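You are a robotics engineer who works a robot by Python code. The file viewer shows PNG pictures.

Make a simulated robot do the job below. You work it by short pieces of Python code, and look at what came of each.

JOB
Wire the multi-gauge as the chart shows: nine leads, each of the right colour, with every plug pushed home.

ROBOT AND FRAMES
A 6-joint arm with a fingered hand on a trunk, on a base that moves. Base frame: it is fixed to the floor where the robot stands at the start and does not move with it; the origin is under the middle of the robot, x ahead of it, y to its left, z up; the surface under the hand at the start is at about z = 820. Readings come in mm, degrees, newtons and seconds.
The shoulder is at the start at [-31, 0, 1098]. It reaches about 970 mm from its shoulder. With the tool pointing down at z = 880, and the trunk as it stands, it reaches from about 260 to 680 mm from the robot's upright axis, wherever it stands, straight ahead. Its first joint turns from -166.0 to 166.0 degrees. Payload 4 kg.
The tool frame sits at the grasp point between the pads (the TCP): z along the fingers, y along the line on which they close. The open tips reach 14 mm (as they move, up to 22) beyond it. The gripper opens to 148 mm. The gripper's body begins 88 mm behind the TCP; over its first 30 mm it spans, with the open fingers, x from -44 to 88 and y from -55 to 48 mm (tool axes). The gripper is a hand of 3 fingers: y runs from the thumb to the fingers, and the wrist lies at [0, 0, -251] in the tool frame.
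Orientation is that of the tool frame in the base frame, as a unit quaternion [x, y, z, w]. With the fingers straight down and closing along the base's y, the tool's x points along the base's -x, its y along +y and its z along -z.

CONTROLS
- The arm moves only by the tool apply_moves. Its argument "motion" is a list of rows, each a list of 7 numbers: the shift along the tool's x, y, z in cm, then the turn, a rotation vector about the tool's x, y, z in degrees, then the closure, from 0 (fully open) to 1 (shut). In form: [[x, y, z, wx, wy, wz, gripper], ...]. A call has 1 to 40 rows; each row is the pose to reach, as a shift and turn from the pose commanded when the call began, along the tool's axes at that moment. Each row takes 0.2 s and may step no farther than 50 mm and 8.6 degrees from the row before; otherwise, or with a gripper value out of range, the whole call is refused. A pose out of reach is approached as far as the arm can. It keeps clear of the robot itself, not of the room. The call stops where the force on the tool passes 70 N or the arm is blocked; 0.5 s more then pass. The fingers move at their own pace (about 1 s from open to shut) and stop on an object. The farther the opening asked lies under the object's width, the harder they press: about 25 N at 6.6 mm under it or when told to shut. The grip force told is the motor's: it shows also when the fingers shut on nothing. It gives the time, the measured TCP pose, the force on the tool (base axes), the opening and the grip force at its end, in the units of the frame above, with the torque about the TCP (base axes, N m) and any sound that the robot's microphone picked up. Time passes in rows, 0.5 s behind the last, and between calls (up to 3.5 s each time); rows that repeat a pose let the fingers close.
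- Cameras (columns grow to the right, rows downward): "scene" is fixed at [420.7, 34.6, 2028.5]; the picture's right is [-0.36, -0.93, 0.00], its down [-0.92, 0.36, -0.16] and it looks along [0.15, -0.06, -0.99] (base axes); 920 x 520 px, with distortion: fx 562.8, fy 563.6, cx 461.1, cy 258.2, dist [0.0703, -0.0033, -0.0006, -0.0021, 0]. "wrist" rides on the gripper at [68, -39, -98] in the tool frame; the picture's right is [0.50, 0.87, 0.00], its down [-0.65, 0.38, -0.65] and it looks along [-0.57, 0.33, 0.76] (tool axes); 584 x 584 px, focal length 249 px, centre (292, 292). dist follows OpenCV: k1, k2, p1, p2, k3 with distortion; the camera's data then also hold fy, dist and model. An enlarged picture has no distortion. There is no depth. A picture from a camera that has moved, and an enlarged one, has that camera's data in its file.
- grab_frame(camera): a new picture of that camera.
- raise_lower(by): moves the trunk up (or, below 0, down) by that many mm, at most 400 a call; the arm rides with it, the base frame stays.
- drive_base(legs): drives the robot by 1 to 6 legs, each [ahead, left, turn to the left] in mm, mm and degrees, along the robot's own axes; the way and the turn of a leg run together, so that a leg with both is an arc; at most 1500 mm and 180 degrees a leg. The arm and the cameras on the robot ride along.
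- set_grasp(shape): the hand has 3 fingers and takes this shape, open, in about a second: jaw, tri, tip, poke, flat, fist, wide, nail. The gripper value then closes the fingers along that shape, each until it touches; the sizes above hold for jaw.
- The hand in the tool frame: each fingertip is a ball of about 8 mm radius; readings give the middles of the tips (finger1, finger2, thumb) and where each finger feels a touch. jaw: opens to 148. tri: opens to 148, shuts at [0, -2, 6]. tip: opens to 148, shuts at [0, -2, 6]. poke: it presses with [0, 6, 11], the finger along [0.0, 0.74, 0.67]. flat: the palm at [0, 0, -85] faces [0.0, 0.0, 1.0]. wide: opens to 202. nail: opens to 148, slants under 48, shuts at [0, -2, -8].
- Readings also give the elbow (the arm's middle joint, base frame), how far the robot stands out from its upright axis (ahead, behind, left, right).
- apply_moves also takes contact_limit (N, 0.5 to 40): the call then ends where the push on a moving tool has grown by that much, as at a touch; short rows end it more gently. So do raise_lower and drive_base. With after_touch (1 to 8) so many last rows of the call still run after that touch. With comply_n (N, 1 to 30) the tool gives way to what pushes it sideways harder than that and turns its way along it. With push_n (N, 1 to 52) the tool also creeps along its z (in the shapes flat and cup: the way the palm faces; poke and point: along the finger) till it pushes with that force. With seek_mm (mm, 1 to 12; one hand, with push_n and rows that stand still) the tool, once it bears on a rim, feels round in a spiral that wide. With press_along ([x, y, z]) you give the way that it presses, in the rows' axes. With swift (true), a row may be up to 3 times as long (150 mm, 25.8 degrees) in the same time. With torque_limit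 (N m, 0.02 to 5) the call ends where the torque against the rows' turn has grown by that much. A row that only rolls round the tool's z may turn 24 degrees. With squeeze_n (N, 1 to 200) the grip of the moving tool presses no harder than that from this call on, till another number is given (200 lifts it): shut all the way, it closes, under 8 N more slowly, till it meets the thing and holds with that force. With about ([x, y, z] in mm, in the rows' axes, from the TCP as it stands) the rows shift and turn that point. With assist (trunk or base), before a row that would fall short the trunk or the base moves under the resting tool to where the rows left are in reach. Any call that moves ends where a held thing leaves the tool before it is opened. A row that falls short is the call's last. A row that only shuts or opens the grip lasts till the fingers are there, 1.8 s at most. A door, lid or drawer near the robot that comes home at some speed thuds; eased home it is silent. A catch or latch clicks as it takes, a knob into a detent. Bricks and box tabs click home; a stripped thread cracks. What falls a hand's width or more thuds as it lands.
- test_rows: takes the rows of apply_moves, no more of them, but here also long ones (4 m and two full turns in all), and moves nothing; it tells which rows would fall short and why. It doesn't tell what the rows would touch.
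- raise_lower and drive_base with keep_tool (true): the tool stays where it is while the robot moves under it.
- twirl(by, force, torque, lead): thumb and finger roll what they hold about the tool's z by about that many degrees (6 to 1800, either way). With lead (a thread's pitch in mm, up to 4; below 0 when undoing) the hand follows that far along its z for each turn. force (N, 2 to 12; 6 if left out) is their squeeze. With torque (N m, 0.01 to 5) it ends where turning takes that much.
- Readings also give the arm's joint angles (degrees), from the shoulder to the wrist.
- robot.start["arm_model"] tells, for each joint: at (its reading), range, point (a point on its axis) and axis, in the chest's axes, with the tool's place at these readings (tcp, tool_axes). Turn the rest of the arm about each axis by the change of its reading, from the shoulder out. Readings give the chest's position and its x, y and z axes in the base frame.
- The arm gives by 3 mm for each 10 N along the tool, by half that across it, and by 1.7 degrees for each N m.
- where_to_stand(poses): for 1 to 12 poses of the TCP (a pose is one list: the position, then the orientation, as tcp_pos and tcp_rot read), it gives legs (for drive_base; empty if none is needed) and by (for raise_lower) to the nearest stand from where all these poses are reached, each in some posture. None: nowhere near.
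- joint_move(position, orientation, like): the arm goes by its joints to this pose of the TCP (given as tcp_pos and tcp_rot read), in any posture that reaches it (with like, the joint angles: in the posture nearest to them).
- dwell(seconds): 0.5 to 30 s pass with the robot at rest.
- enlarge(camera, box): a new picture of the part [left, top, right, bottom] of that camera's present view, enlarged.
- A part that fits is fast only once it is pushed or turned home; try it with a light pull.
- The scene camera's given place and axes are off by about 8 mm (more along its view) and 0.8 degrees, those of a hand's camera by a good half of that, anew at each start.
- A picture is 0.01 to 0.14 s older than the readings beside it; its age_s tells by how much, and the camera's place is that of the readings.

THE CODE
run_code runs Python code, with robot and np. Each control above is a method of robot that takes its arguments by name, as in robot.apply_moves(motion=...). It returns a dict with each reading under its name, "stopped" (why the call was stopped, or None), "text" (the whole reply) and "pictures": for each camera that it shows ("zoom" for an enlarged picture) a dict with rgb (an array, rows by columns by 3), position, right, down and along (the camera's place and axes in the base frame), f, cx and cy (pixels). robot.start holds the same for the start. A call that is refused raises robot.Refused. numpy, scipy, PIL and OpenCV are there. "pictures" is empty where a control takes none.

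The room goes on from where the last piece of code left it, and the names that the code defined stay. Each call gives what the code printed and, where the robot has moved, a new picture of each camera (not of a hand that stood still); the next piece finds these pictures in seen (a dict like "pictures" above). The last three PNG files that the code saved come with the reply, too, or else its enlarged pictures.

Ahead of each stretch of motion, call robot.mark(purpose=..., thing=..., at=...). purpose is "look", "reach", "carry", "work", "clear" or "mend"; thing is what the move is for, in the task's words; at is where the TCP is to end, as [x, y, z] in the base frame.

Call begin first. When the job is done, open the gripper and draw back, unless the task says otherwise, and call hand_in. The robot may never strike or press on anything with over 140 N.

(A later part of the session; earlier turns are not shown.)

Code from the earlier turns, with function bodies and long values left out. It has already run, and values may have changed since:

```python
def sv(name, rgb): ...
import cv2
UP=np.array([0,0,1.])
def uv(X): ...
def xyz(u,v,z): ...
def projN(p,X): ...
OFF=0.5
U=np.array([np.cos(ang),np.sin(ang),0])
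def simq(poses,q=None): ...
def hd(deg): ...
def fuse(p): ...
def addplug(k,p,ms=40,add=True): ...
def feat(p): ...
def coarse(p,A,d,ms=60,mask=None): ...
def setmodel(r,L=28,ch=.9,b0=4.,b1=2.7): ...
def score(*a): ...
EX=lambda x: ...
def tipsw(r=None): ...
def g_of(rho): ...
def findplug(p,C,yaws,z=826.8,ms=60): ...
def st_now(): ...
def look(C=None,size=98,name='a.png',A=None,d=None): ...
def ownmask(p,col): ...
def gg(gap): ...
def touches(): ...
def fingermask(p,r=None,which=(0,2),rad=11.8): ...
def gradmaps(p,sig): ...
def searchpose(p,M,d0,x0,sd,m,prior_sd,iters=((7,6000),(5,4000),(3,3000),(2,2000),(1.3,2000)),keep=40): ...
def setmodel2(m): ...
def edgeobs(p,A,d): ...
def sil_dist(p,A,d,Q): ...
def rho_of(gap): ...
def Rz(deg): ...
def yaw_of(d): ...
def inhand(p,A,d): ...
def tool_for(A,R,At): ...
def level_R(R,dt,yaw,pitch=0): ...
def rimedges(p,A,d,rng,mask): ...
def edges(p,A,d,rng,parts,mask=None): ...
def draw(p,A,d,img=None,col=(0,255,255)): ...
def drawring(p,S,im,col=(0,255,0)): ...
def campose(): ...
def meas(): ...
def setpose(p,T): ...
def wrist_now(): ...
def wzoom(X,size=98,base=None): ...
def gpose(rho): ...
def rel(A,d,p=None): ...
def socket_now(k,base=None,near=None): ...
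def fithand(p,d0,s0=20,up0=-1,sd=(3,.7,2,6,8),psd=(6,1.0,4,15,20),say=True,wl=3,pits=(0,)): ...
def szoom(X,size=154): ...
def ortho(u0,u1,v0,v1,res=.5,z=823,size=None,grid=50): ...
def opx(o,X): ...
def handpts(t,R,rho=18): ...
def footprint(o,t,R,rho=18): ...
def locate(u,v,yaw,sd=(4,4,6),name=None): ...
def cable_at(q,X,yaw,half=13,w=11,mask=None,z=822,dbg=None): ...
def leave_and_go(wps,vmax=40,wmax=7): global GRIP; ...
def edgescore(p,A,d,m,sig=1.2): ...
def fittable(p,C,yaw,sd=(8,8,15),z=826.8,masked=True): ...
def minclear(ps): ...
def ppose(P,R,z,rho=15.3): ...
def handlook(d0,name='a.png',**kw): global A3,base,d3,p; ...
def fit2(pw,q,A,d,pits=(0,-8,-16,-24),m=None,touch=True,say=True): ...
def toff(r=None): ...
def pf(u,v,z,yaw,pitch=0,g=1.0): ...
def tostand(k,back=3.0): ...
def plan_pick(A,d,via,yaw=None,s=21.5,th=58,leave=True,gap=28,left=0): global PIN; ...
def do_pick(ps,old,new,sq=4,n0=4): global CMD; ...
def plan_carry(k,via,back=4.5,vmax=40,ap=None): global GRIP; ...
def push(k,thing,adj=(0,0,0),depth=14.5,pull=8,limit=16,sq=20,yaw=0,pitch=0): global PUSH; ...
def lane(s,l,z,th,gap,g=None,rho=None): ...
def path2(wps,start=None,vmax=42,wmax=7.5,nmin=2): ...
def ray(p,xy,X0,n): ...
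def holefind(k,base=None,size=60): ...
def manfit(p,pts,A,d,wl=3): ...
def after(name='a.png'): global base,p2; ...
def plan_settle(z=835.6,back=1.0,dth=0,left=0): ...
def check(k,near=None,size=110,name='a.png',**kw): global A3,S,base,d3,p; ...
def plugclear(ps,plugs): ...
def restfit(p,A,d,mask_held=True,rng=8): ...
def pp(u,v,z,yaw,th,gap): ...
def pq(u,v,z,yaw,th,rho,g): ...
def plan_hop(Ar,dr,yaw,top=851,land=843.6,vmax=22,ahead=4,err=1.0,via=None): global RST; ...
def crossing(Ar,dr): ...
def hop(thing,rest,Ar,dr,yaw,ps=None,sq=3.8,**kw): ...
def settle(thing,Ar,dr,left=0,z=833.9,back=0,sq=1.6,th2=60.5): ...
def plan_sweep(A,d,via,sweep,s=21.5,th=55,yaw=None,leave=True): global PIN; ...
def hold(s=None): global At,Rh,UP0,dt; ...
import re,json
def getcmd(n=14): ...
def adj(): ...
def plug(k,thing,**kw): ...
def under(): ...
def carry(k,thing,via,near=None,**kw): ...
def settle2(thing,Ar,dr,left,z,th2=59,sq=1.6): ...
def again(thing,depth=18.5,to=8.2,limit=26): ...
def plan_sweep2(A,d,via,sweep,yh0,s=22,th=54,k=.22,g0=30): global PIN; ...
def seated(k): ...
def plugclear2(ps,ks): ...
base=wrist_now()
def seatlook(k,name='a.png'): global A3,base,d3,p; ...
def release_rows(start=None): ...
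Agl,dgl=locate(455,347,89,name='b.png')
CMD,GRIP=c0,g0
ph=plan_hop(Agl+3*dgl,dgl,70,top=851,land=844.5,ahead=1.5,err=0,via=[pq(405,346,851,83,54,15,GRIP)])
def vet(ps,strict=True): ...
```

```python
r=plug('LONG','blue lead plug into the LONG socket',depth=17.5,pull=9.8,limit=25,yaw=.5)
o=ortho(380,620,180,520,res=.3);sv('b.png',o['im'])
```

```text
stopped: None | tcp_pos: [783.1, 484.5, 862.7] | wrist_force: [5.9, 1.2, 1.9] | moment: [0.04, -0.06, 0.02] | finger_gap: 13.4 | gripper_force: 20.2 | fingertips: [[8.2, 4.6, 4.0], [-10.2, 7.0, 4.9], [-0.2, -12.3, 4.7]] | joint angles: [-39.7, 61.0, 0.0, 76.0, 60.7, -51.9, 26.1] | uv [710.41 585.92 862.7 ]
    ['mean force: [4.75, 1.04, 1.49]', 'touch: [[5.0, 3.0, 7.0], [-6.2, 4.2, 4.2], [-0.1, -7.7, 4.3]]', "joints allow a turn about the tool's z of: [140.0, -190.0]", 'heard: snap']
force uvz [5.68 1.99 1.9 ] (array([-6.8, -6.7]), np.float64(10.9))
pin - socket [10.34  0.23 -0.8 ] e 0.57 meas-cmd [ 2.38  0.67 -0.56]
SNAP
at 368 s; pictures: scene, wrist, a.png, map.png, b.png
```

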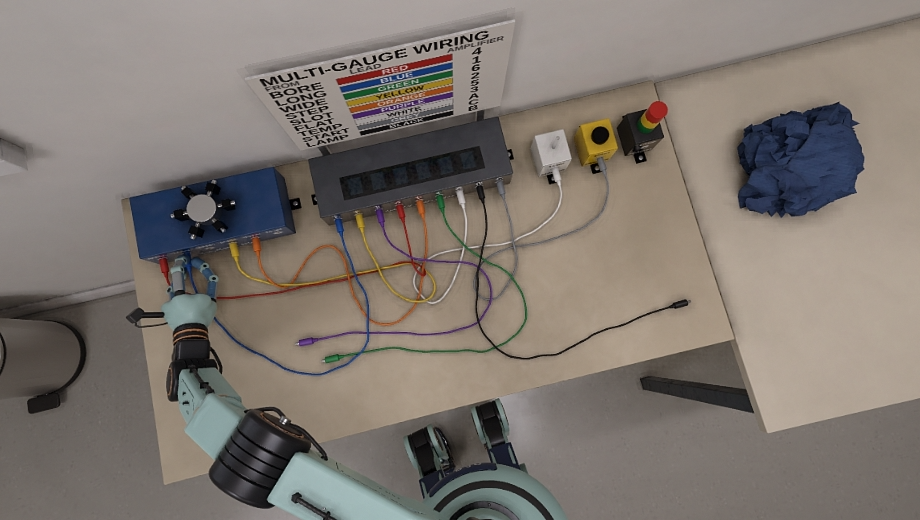

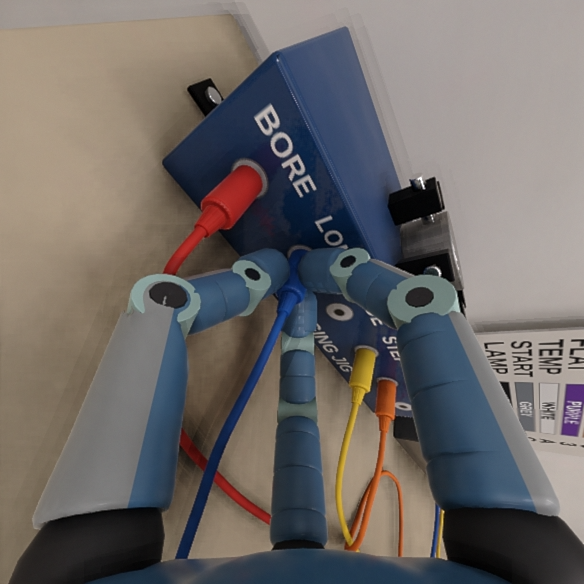

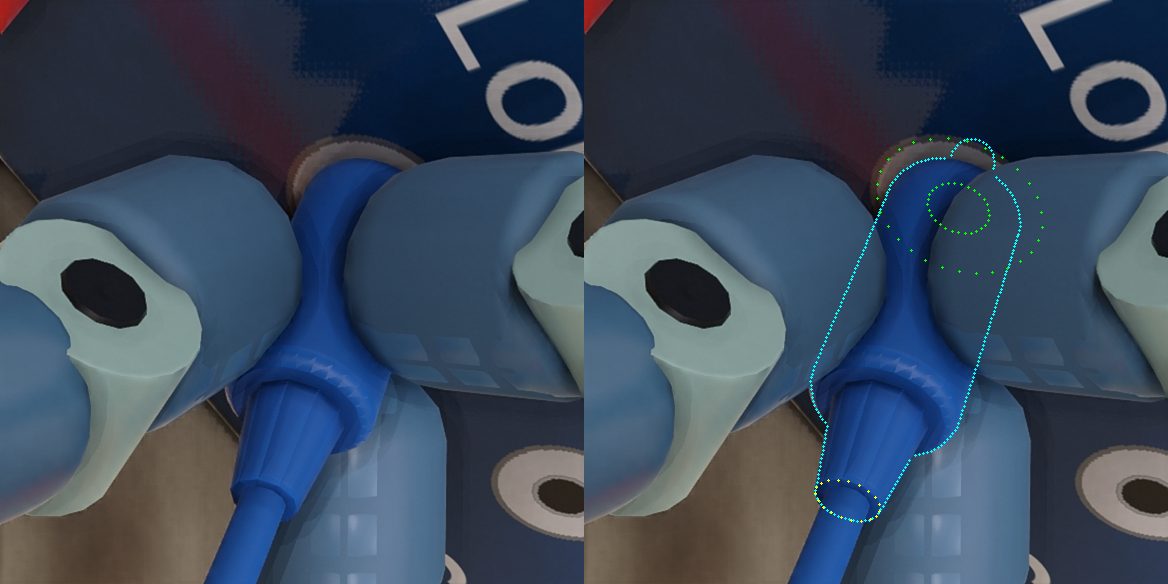

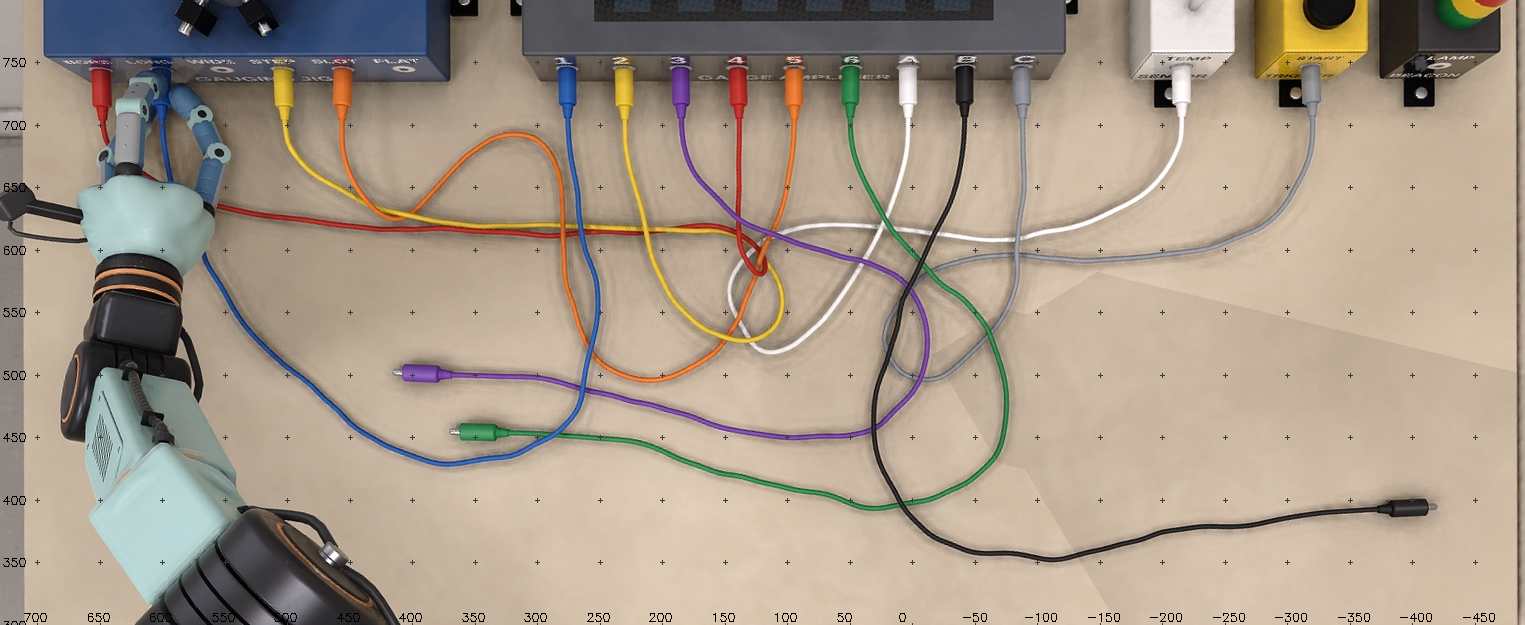

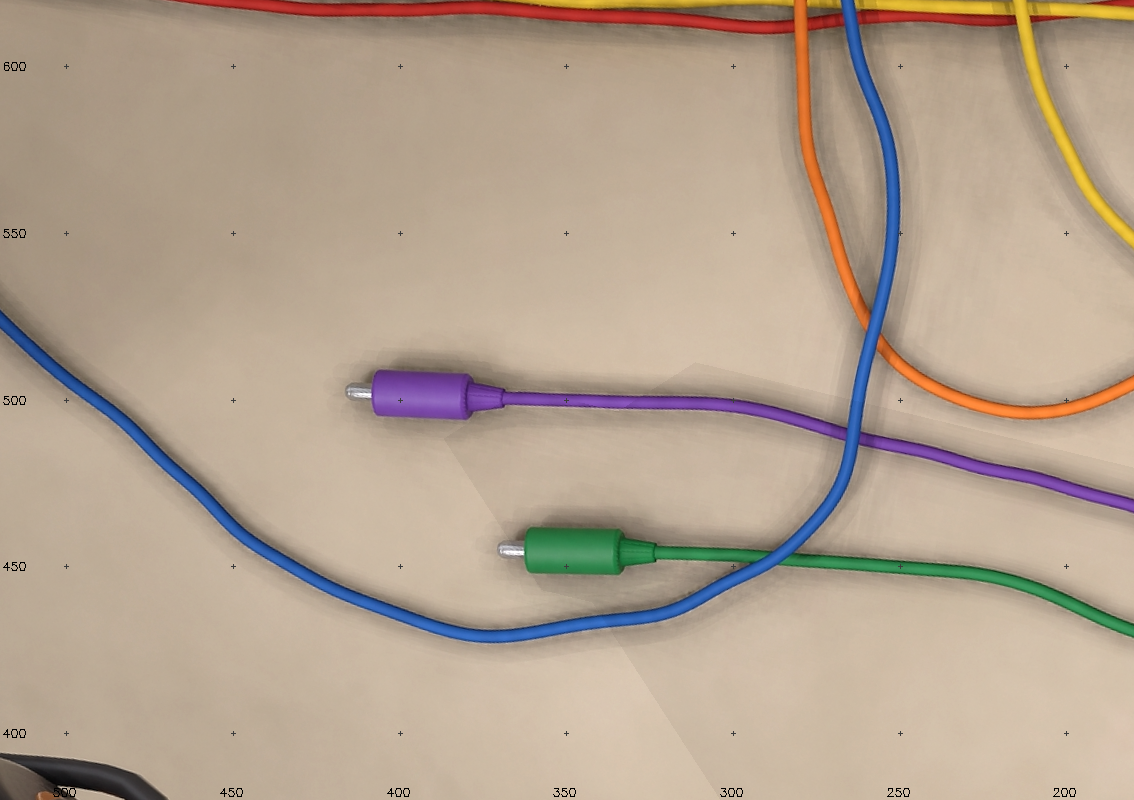

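```python
Agl,dgl=locate(455,347,89);Apl,dpl=locate(502,393,88)
ps=plan_sweep(Apl,dpl,[pp(640,560,920,18,60,29),pp(530,425,895,72,54,27)],-10,s=21.3,th=54);vet(ps)
print(plugclear(ps,[(Agl,dgl)]),plugclear2(ps[4:],['STEP','SLOT','BORE','LONG']))
if plugclear(ps,[(Agl,dgl)])>1.5 and plugclear2(ps[4:],['STEP','SLOT','BORE','LONG'])>5:
    r=do_pick(ps,'blue lead plug','purple lead plug');handlook(hd(85),s0=21,up0=1)
```

```text
plug front [455.15 360.64 826.8 ] yaw 88.5 sc 3.4 e 0.68
plug front [502.08 406.1  826.8 ] yaw 87.5 sc 3.37 e 0.52
rows 25 max dq 16.7 err 0.0 q range [-41.  28.   0.  76. -93. -54.  26.] [  1.  61.   0. 124.  61. -33.  85.] clear 2.0
2.0 34.2
stopped: None | tcp_pos: [768.1, 484.5, 886.1] | wrist_force: [0.0, -1.1, 0.1] | moment: [0.01, 0.0, 0.02] | finger_gap: 30.5 | gripper_force: 0.1 | fingertips: [[19.9, 11.9, 6.3], [-20.3, 11.3, 6.7], [-1.0, -23.4, 5.4]] | joint angles: [-40.8, 57.2, 0.0, 80.4, 61.6, -52.7, 26.0] | uv [695.55 583.9  886.1 ]
    ["joints allow a turn about the tool's z of: [140.0, -190.0]"]
stopped: None | tcp_pos: [557.9, 311.2, 838.2] | wrist_force: [-0.9, -0.8, 1.9] | moment: [-0.02, 0.02, 0.03] | finger_gap: 16.5 | gripper_force: 3.0 | fingertips: [[9.1, 6.8, 3.9], [-11.6, 8.6, 4.9], [0.0, -14.5, 4.4]] | joint angles: [0.4, 40.5, 0.0, 117.7, -89.2, -52.9, 78.6] | uv [510.7  383.77 838.2 ]
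    ['touch: [-, [-10.4, 2.8, 5.9], [-4.5, -12.0, 9.0]]', "joints allow a turn about the tool's z of: [90.0, -250.0]"]
(array([ 4.4, 10.1]), np.float64(12.9))
meas [510.76 384.27 837.14] cmd [511.42 383.91 836.69]
fit sc [2.22] e 0.6 pin [513.62 413.46 827.46] yaw,pitch [83.13 -0.8 ] s,left,up [20.34  0.29  1.5 ]
f1 s 9.9 left -1.9 up 16.2 | f2 s 18.4 left -13.6 up 1.3 | th s 20.7 left 12.2 up 1.3 |
at 374 s; pictures: scene, wrist, a.png
```

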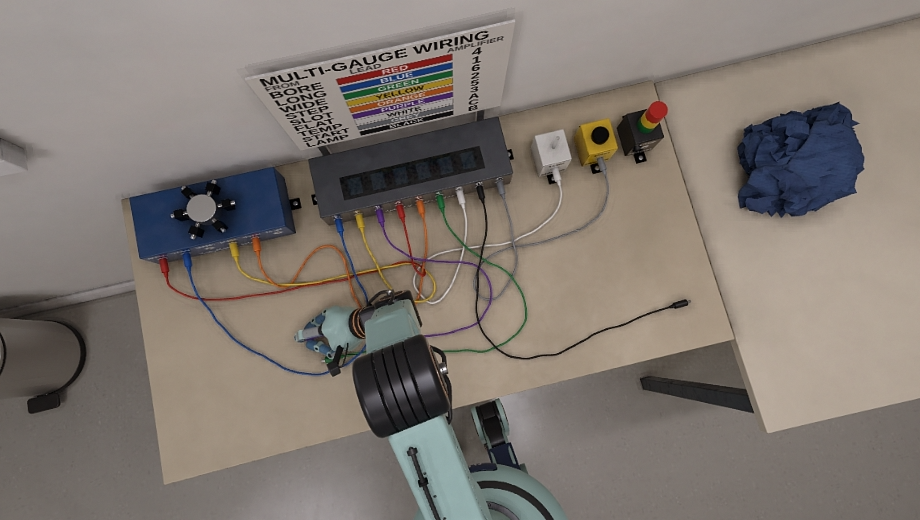

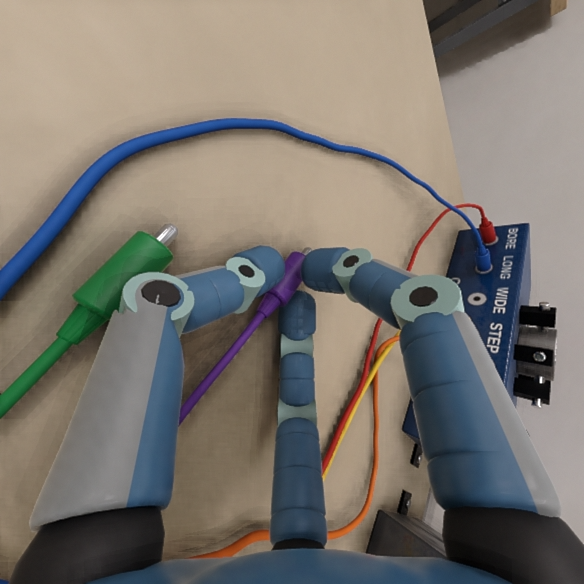

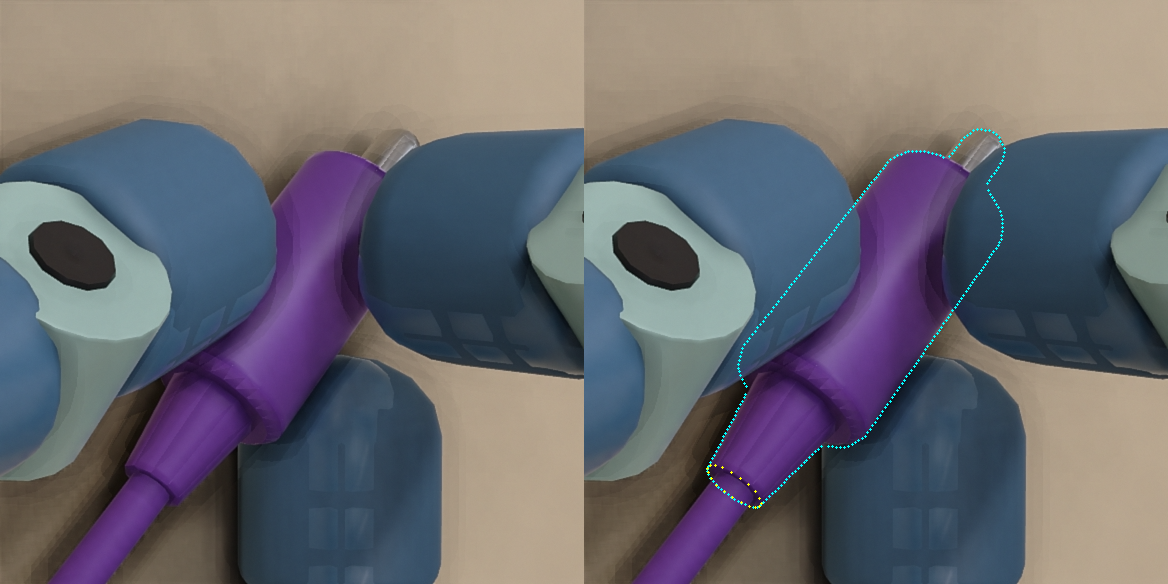

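```python
ph=plan_hop(Agl+3*dgl,dgl,110,top=850,land=844.5,ahead=1.0,err=.2)
print([plugclear([q],[(Agl,dgl)]) for q in ph])
if plugclear(ph,[(Agl,dgl)])>1.5: e,s=hop('purple lead plug','green plug',Agl,dgl,110,ps=ph,sq=3.5)
```

```text
[8.4, 11.1, 11.5, 10.7, 7.9, 7.5, 8.3, 6.6, 5.0]
rows 9 max dq 6.3 err 0.0 q range [   1.   38.    0.  112. -118.  -62.   80.] [  3.  40.   0. 118. -92. -53.  84.] clear 174.5
stopped: None | tcp_pos: [498.9, 285.1, 853.9] | wrist_force: [-0.6, 0.4, -0.2] | moment: [-0.01, 0.0, -0.02] | finger_gap: 15.6 | gripper_force: 3.3 | fingertips: [[8.7, 5.4, 4.0], [-12.9, 8.2, 4.5], [0.0, -14.5, 4.4]] | joint angles: [3.3, 39.9, 0.0, 112.8, -117.6, -61.8, 82.5] | uv [455.77 349.93 853.9 ]
    ['touch: [-, [-10.0, 1.3, 5.7], [-4.1, -11.1, 5.6]]', "joints allow a turn about the tool's z of: [90.0, -250.0]"]
(array([2.2, 6.1]), np.float64(13.1))
meas [455.85 350.92 852.85] cmd [455.18 350.35 854.09]
fit sc [2.21 2.21] e 0.52 pin [445.03 378.89 843.08] yaw,pitch [109.51   1.07] s,left,up [21.56  0.45  0.82]
f1 s 10.7 left -1.3 up 16.1 | f2 s 20.5 left -14.1 up 1.5 | th s 20.9 left 12.0 up 2.4 | 
s 20.7 crossing behind pinch -2.6 at rest s 7.9 angle -21.0 shift left 2.5
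at 376 s; pictures: scene, wrist, b.png
```

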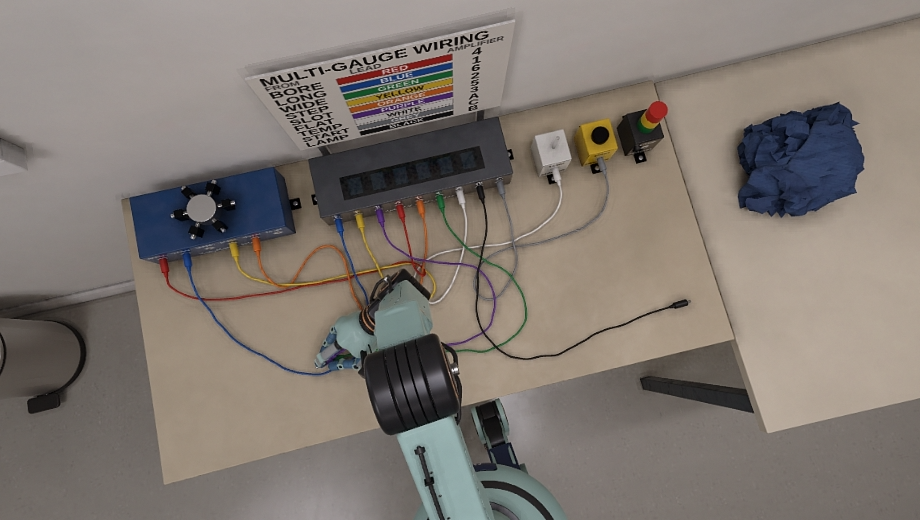

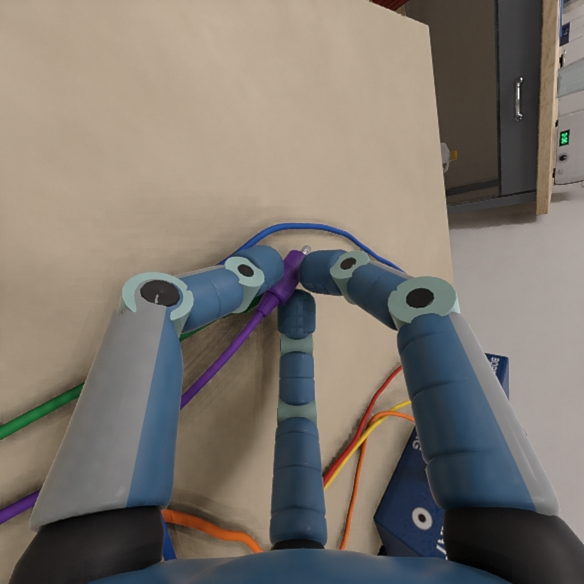

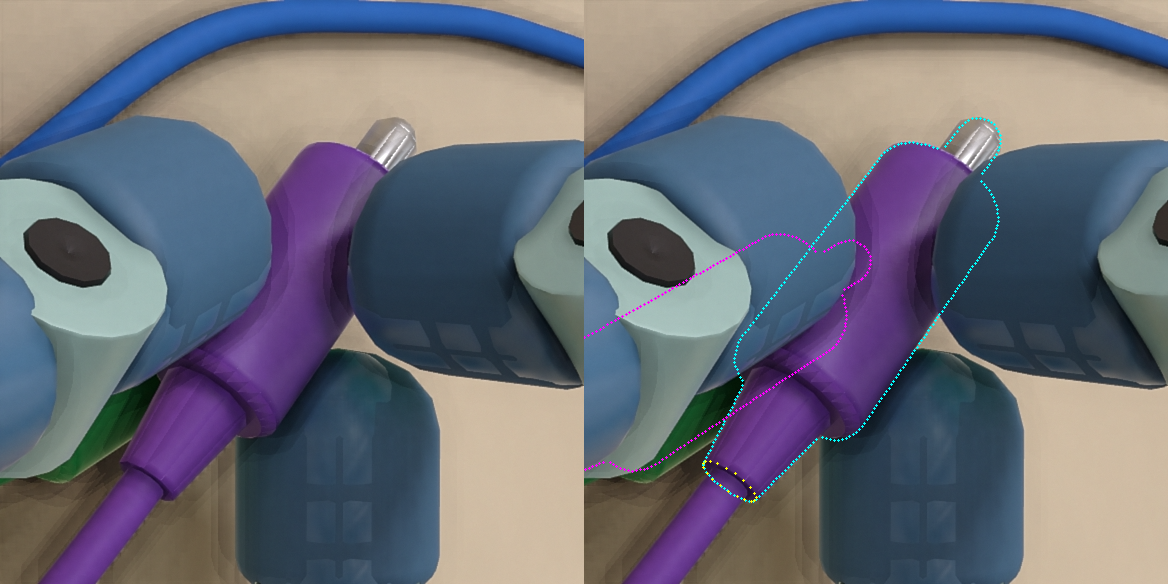

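```python
settle('purple lead plug',Agl,dgl,left=.5,z=834.7,th2=59);print(under())
```

```text
stopped: None | tcp_pos: [499.2, 285.4, 844.5] | wrist_force: [0.5, -1.1, 1.3] | moment: [0.01, -0.01, -0.01] | finger_gap: 15.2 | gripper_force: 1.4 | fingertips: [[11.4, 6.7, 4.6], [-13.5, 7.5, 5.9], [0.0, -14.5, 4.4]] | joint angles: [4.9, 44.0, 0.0, 110.7, -116.1, -66.1, 78.9] | uv [456.03 350.27 844.5 ]
    ['touch: [[7.1, 4.8, 8.7], [-11.7, 3.0, 11.5], [-2.0, -8.1, 4.1]]', "joints allow a turn about the tool's z of: [90.0, -250.0]"]
(array([ 6.3, -2.5]), np.float64(12.9))
meas [455.97 349.75 843.89] cmd [454.99 349.39 844.21]
fit sc [2.27 2.25 2.26] e 0.54 pin [444.07 379.62 838.92] yaw,pitch [111.43  -3.06] s,left,up [21.93 -0.22  8.72]
f1 s 12.3 left -0.8 up 12.8 | f2 s 21.3 left -13.1 up -7.0 | th s 21.8 left 12.7 up -4.8 | 
5.874213489828718
at 378 s; pictures: scene, wrist, a.png
```

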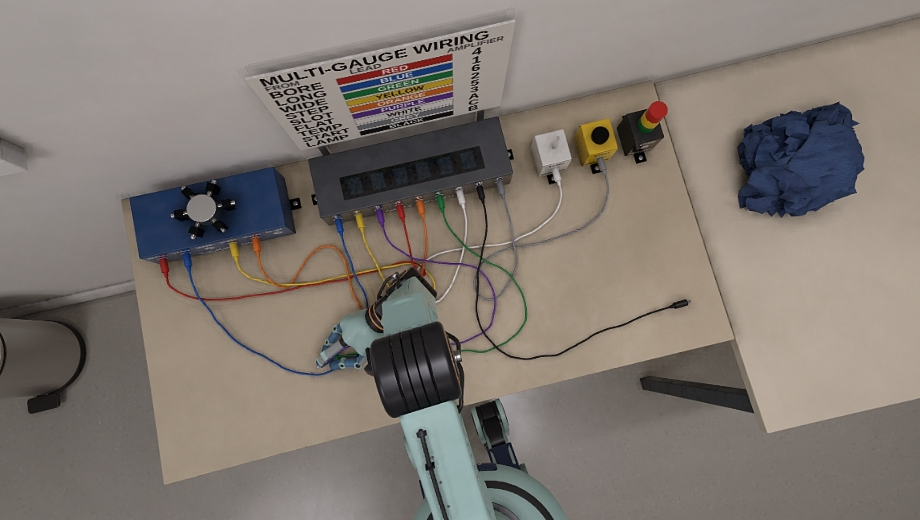

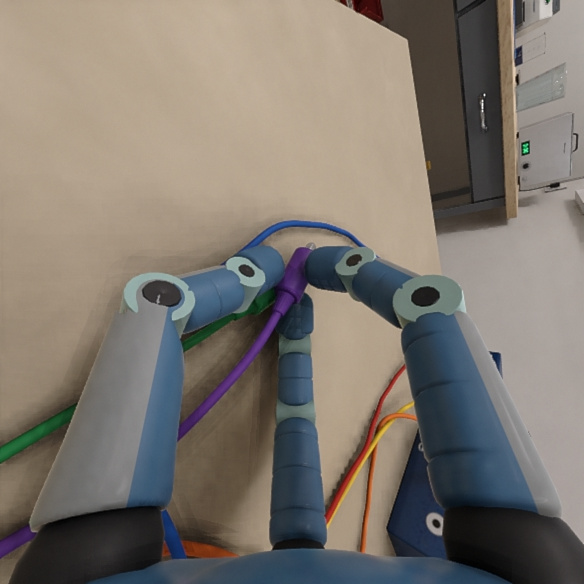

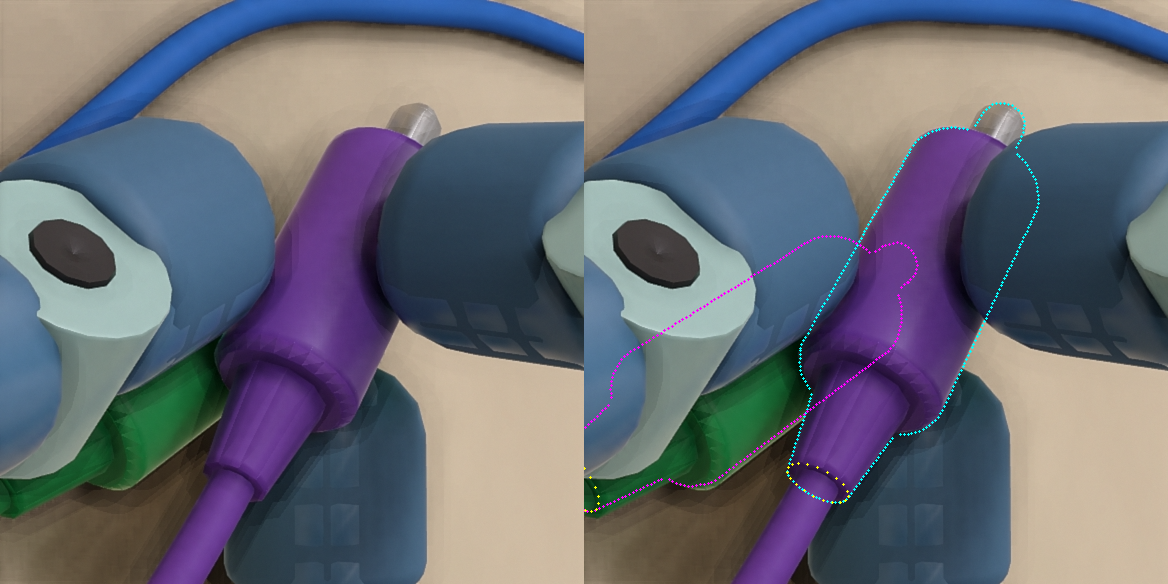

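```python
carry('FLAT','purple lead plug to the FLAT socket',[(500,366,880,98),(610,350,895,50),(676,388,890,10)],near=None,back=5)
```

```text
s 20.9 under 5.9 rt 72
rows 20 max dq 13.6 err 0.0 q range [ -27.   39.    0.  107. -116.  -77.   49.] [ 11.  50.   0. 131.  38. -62.  80.] clear 19.3
stopped: None | tcp_pos: [743.1, 297.2, 865.2] | wrist_force: [0.0, 0.1, 1.0] | moment: [-0.01, 0.03, 0.0] | finger_gap: 14.0 | gripper_force: 9.9 | fingertips: [[9.4, 5.0, 4.3], [-10.5, 8.5, 5.3], [-0.3, -12.1, 4.2]] | joint angles: [-26.3, 49.5, 0.0, 107.7, 37.3, -62.0, 49.2] | uv [696.1  394.94 865.2 ]
    ['touch: [[5.1, 3.0, 5.9], [-6.7, 4.0, 3.9], [-1.3, -8.1, 4.5]]', "joints allow a turn about the tool's z of: [120.0, -220.0]"]
(array([-3.7, -2.9]), np.float64(11.5))
meas [696.24 395.98 864.52] cmd [696.33 397.12 863.17]
sc [2.1  2.1  2.1  2.09 2.09 2.09 2.08 2.08 2.08 1.5  1.46 1.45] e 0.61 yaw,pitch 1.1 0.6
f1 s 15.3 left -0.1 up 11.9 | f2 s 19.5 left -12.6 up -3.5 | th s 20.7 left 10.4 up -3.8 | 
hole FLAT [734.68 397.92 859.14] shift [ 0.    0.3  -0.61] area mm2 26.3
pin - socket [-5.84 -1.19  2.58]
at 383 s; pictures: scene, wrist, c.png
```

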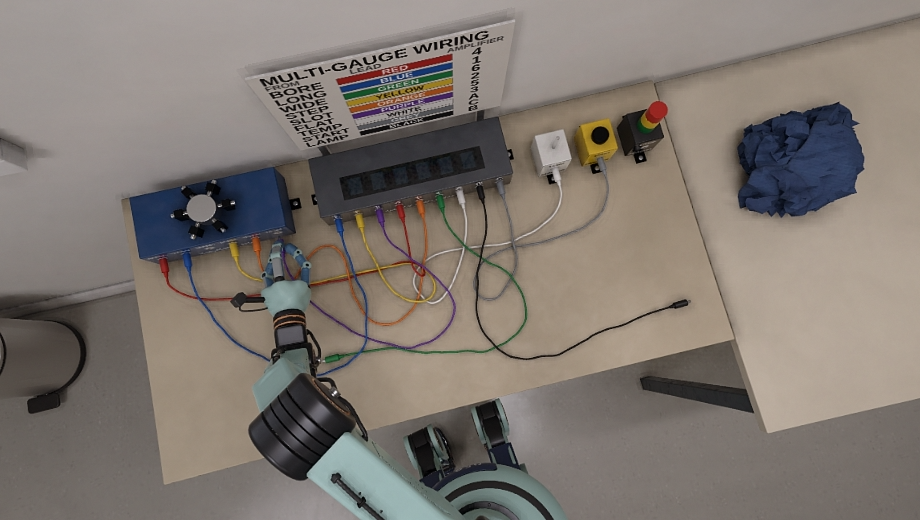

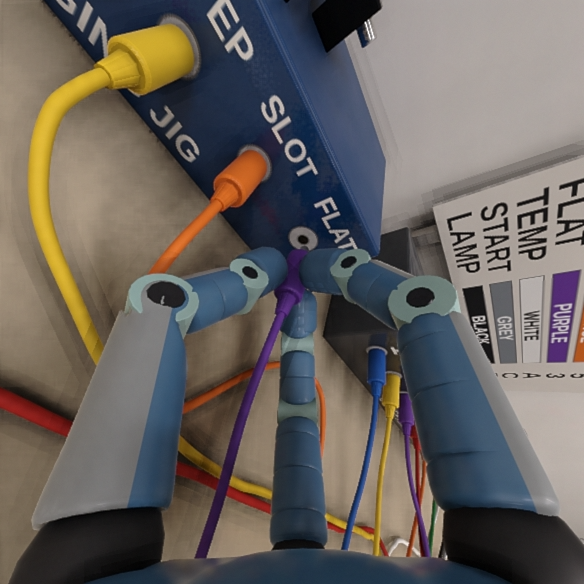

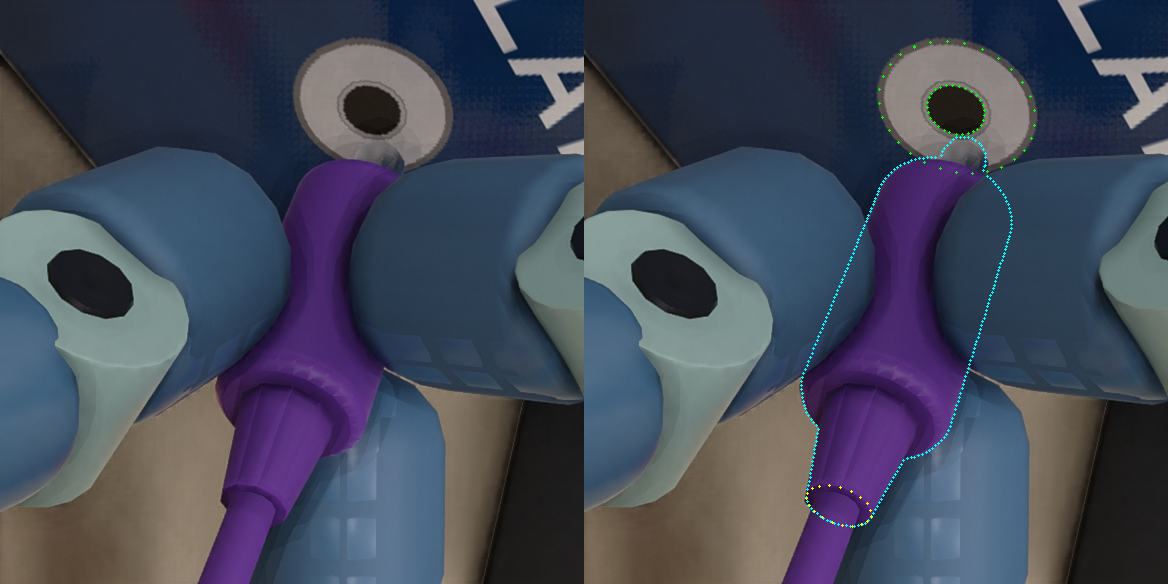

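```python
qc1=wzoom(xyz(734.7,372,893),130,base)
r=plug('FLAT','purple lead plug into the FLAT socket',depth=17.5,pull=9.8,limit=25,yaw=1.0)
qc2=wzoom(xyz(734.7,372,893),130,base)
def edges(q,segs,im=None):
    im=(q['rgb'] if im is None else im).copy()
    for a,b in segs:
        for P in projN(q,np.array([xyz(*(np.array(a)+(np.array(b)-np.array(a))*f)) for f in np.linspace(0,1,25)]))-OFF:
            if np.isfinite(P).all() and abs(P).max()<2000: cv2.circle(im,(int(round(P[0])),int(round(P[1]))),1,(255,255,0),-1)
    return im
cs=[((734.7,370,896),(734.7,430,896)),((734.7,370,896),(800,370,896)),((734.7,370,896),(734.7,370,820))]
sv('b.png',np.hstack([edges(qc1,cs),edges(qc2,cs)]))
```

```text
stopped: None | tcp_pos: [759.6, 297.1, 863.0] | wrist_force: [3.2, -3.4, 1.5] | moment: [0.01, -0.02, -0.03] | finger_gap: 13.4 | gripper_force: 20.0 | fingertips: [[9.4, 5.0, 4.3], [-9.3, 7.4, 4.4], [0.1, -12.0, 5.3]] | joint angles: [-25.7, 50.6, 0.0, 104.2, 38.1, -59.9, 47.8] | uv [712.46 397.07 863.  ]
    ['mean force: [3.14, -2.94, 2.31]', 'touch: [[5.1, 3.0, 5.4], [-7.1, 4.5, 3.9], [-1.2, -7.7, 4.5]]', "joints allow a turn about the tool's z of: [120.0, -220.0]", 'heard: snap']
force uvz [ 3.63 -2.94  1.5 ] (array([-2.8, -3.2]), np.float64(10.8))
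pin - socket [11.19 -0.58  0.49] e 0.62 meas-cmd [ 3.21 -0.15  0.94]
SNAP
at 386 s; pictures: scene, wrist, a.png, map.png, b.png
```

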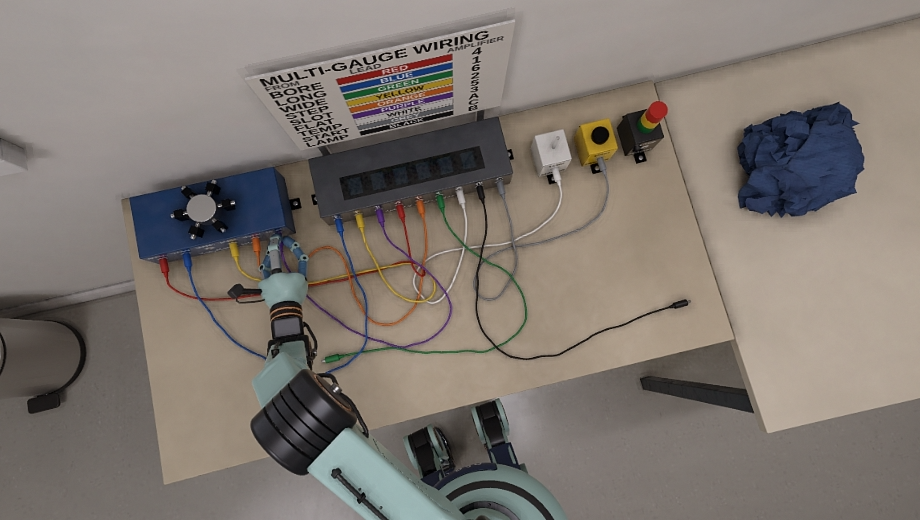

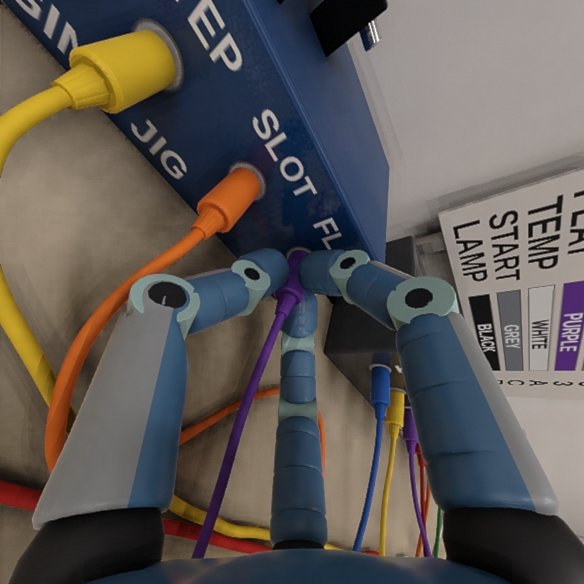

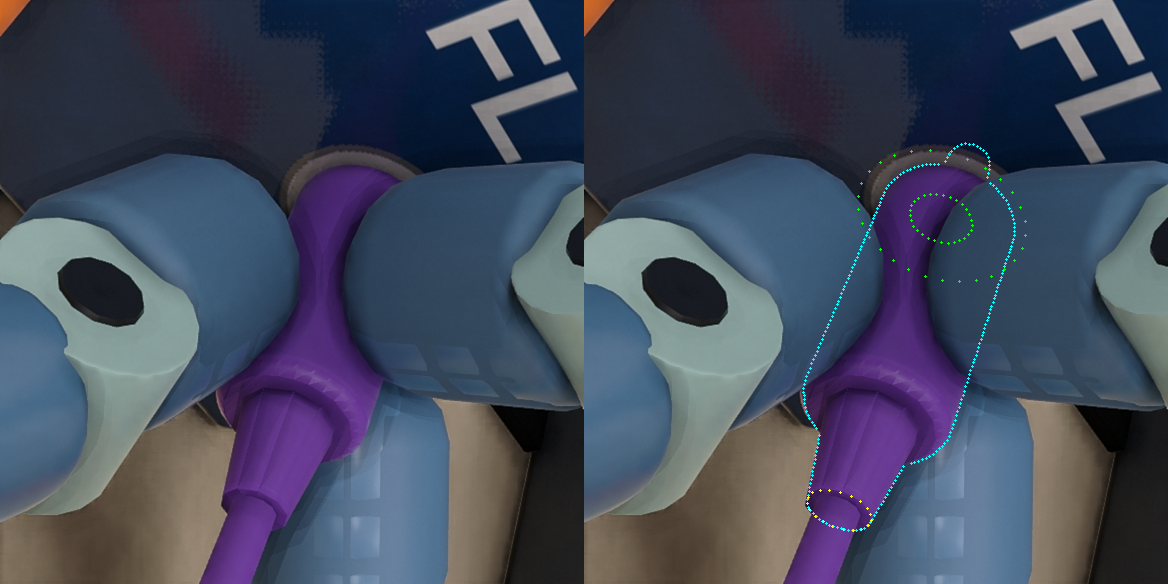

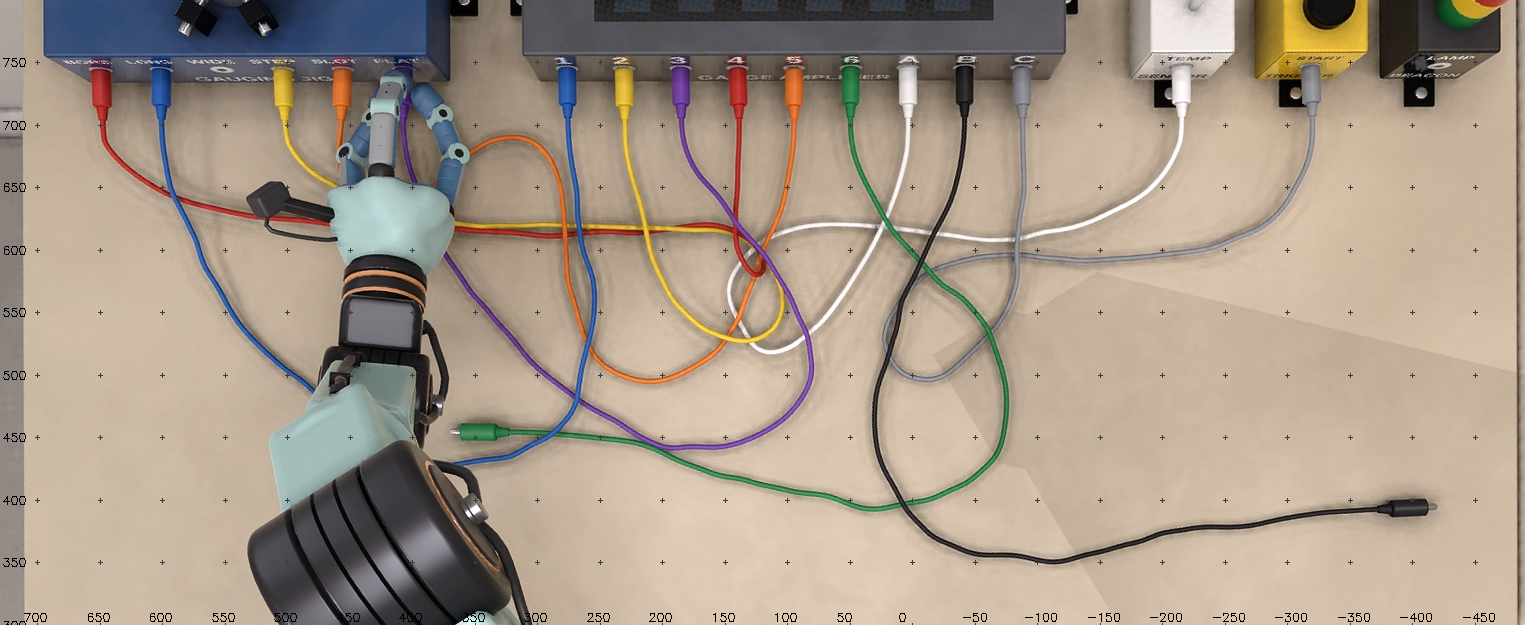

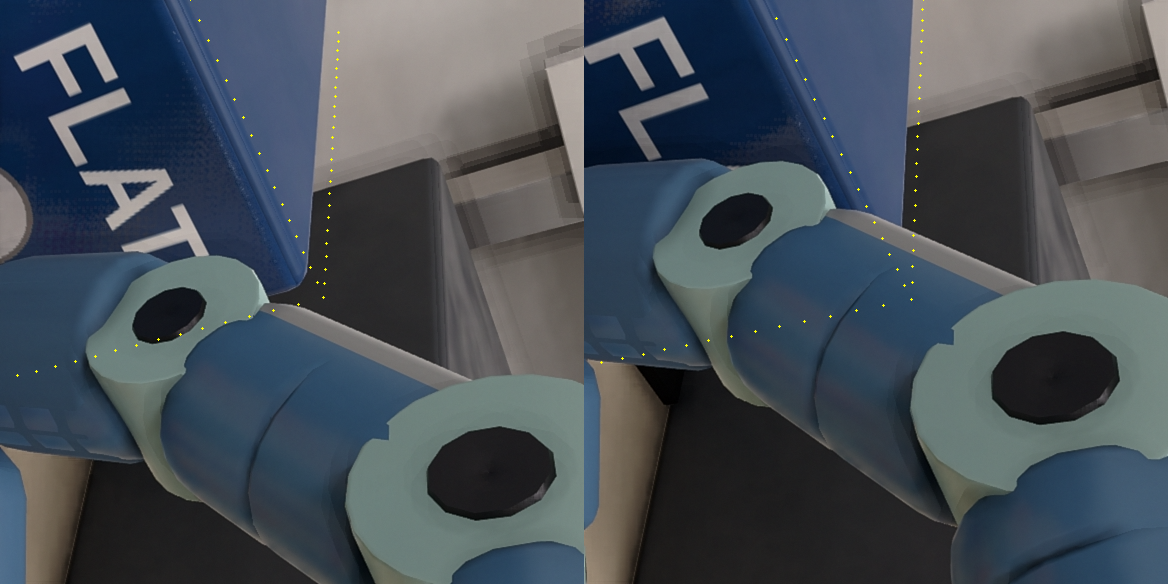

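```python
o=ortho(715,775,340,410,res=.1,z=895,grid=10);sv('map.png',o['im'])
q=wzoom(xyz(750,380,893),260,base)
cs2=[((734.7,371,895),(734.7,470,895)),((734.7,371,895),(865,371,895)),((734.7,371,895),(734.7,371,820))]
q1=qc1.copy()
sv('b.png',np.hstack([q['rgb'],edges(q,cs2)]))
print(uv(qc1['position']),uv(q['position']))
for P in ((326,5),(313,190),(308,265)):
    print('right silhouette',[np.round(uv(ray(qc1,np.array(P)+OFF,xyz(0,0,z),UP))[:2],1) for z in (894,895,896)])
for P in ((172,35),(232,160),(285,260)):
    print('front edge, lower border',np.round(uv(ray(qc1,np.array(P)+OFF,xyz(734.7,0,0),U)),1))
for P in ((192,20),(250,140),(300,245)):
    print('front edge, upper border',[np.round(uv(ray(qc1,np.array(P)+OFF,xyz(0,0,z),UP))[:2],1) for z in (894,895,896)])
print('vertical silhouette',np.round(uv(ray(qc1,np.array((275,293))+OFF,xyz(735.7,0,0),U)),1))
```

```text
[620.57 460.61 929.27] [638.39 463.11 928.07]
right silhouette [array([-44825124.3,  22897166.6]), array([-33619420.7,  17173366. ]), array([-46692741. ,  23851132.5])]
right silhouette [array([-42434509. ,  28974915.4]), array([-42434508.7,  28974915.4]), array([-42434508.7,  28974914.9])]
right silhouette [array([-41678317.1,  31812102.7]), array([-43345373. ,  33084490.2]), array([-40011260.9,  30539714.3])]
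front edge, lower border [734.7 409.6 892.8]
front edge, lower border [734.7 392.8 893. ]
front edge, lower border [734.7 377.1 893.6]
front edge, upper border [array([-53037568.7,  26401504.9]), array([-45999082.6,  22897929.6]), array([-46937791.6,  23365194. ])]
front edge, upper border [array([-43706842.4,  27017484.6]), array([-42814909.5,  26466151.6]), array([-44598774.7,  27568816.6])]
front edge, upper border [array([-43858040.3,  32401804.8]), array([-41327881.4,  30532606.5]), array([-41327881.2,  30532606.3])]
vertical silhouette [735.7 371.8 890.5]
at 386 s; pictures: map.png, b.png
```

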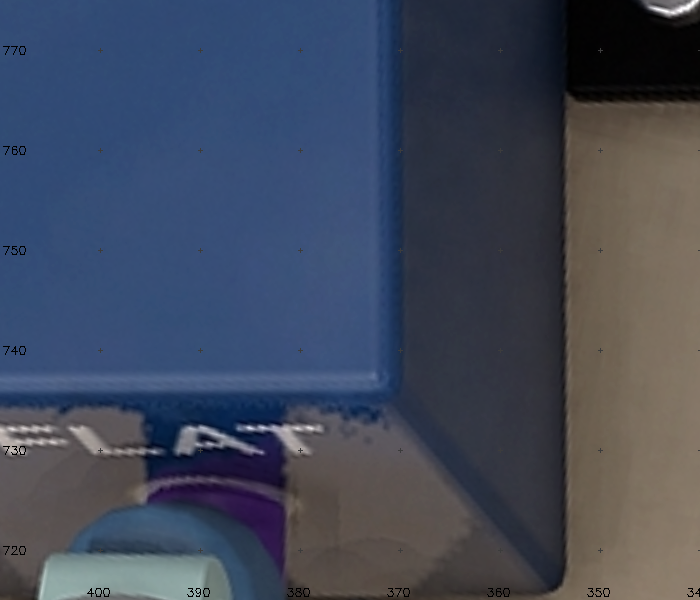

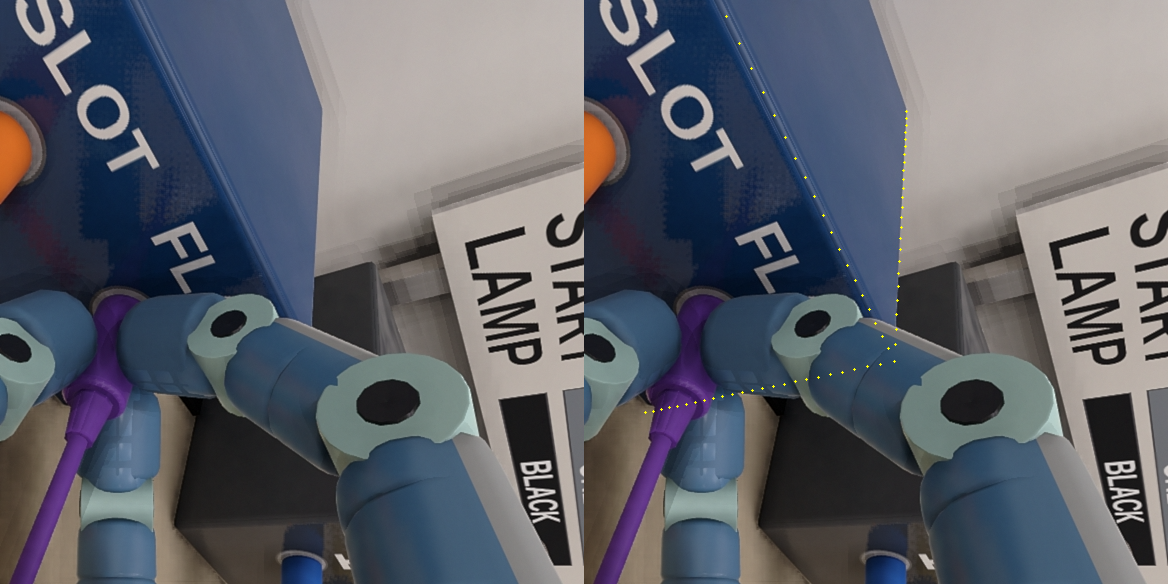

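```python
Agl,dgl=locate(455,347,89,name='b.png')
ps=plan_sweep(Agl,dgl,[pp(650,385,912,15,60,29),pp(500,345,895,70,50,27)],-22,s=21.3,th=49);vet(ps)
print(plugclear2(ps[4:],['SLOT','FLAT','1']))
if plugclear2(ps[4:],['SLOT','FLAT','1'])>5:
    r=do_pick(ps,'purple lead plug','green lead plug');handlook(hd(84),s0=21,up0=1)
```

```text
Traceback (most recent call last):
  File "code202", line 1, in <module>
    Agl,dgl=locate(455,347,89,name='b.png')
            ~~~~~~^^^^^^^^^^^^^^^^^^^^^^^^^
  File "code74", line 4, in locate
    q=szoom(xyz(u,v,827));A,d=fittable(q,xyz(u,v,827),yaw,sd,masked=False)
                              ~~~~~~~~^^^^^^^^^^^^^^^^^^^^^^^^^^^^^^^^^^^^
  File "code75", line 12, in fittable
    A1,d1,e=fitplug([p],A+ds*d,d,prior=ontable(z),rngs=(6,4,3),parts=('body','boot','pin')+(('rim',) if sc_>6 else ()),mask=m);best.append((edgescore(p,A1,d1,m),e,A1,d1))
            ~~~~~~~^^^^^^^^^^^^^^^^^^^^^^^^^^^^^^^^^^^^^^^^^^^^^^^^^^^^^^^^^^^^^^^^^^^^^^^^^^^^^^^^^^^^^^^^^^^^^^^^^^^^^^^^^^^
  File "code15", line 42, in fitplug
    d=dirv(*x[3:]);E=[edges(p,x[:3],d,rng,parts,mask) for p in ps]
                      ~~~~~^^^^^^^^^^^^^^^^^^^^^^^^^^
TypeError: edges() takes from 2 to 3 positional arguments but 6 were given
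at 386 s; pictures: 1085_zoom.png
```

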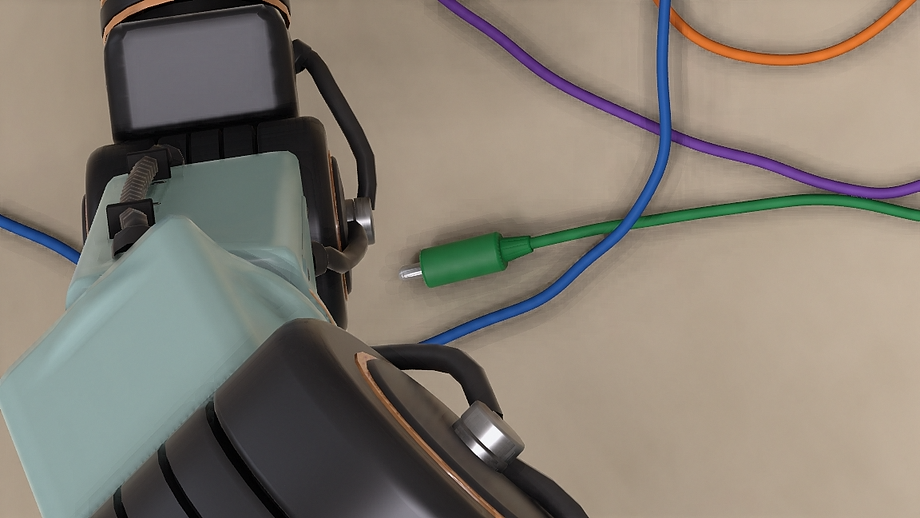

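```python
import linecache,ast
drawsegs=edges;found=[]
for k_ in list(linecache.cache):
    if re.fullmatch(r'code\d+',k_):
        src=''.join(linecache.getlines(k_))
        if 'def edges(' in src:
            for nd in ast.parse(src).body:
                if isinstance(nd,ast.FunctionDef) and nd.name=='edges': found.append((int(k_[4:]),ast.get_source_segment(src,nd)))
found.sort();print([f[0] for f in found]);print(found[-2][1])
# other names I defined lately that might have hidden older ones
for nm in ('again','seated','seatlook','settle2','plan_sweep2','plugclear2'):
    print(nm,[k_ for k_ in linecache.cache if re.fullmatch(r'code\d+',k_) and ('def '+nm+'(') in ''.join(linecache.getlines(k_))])
```

```text
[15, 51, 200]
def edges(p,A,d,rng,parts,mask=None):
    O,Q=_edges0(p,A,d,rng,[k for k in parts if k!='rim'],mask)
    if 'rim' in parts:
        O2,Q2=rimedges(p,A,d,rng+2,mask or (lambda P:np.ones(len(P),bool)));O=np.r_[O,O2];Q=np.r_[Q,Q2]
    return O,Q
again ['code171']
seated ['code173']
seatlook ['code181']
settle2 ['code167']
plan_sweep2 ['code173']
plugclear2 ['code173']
at 386 s; pictures: none, as the robot has not moved
```

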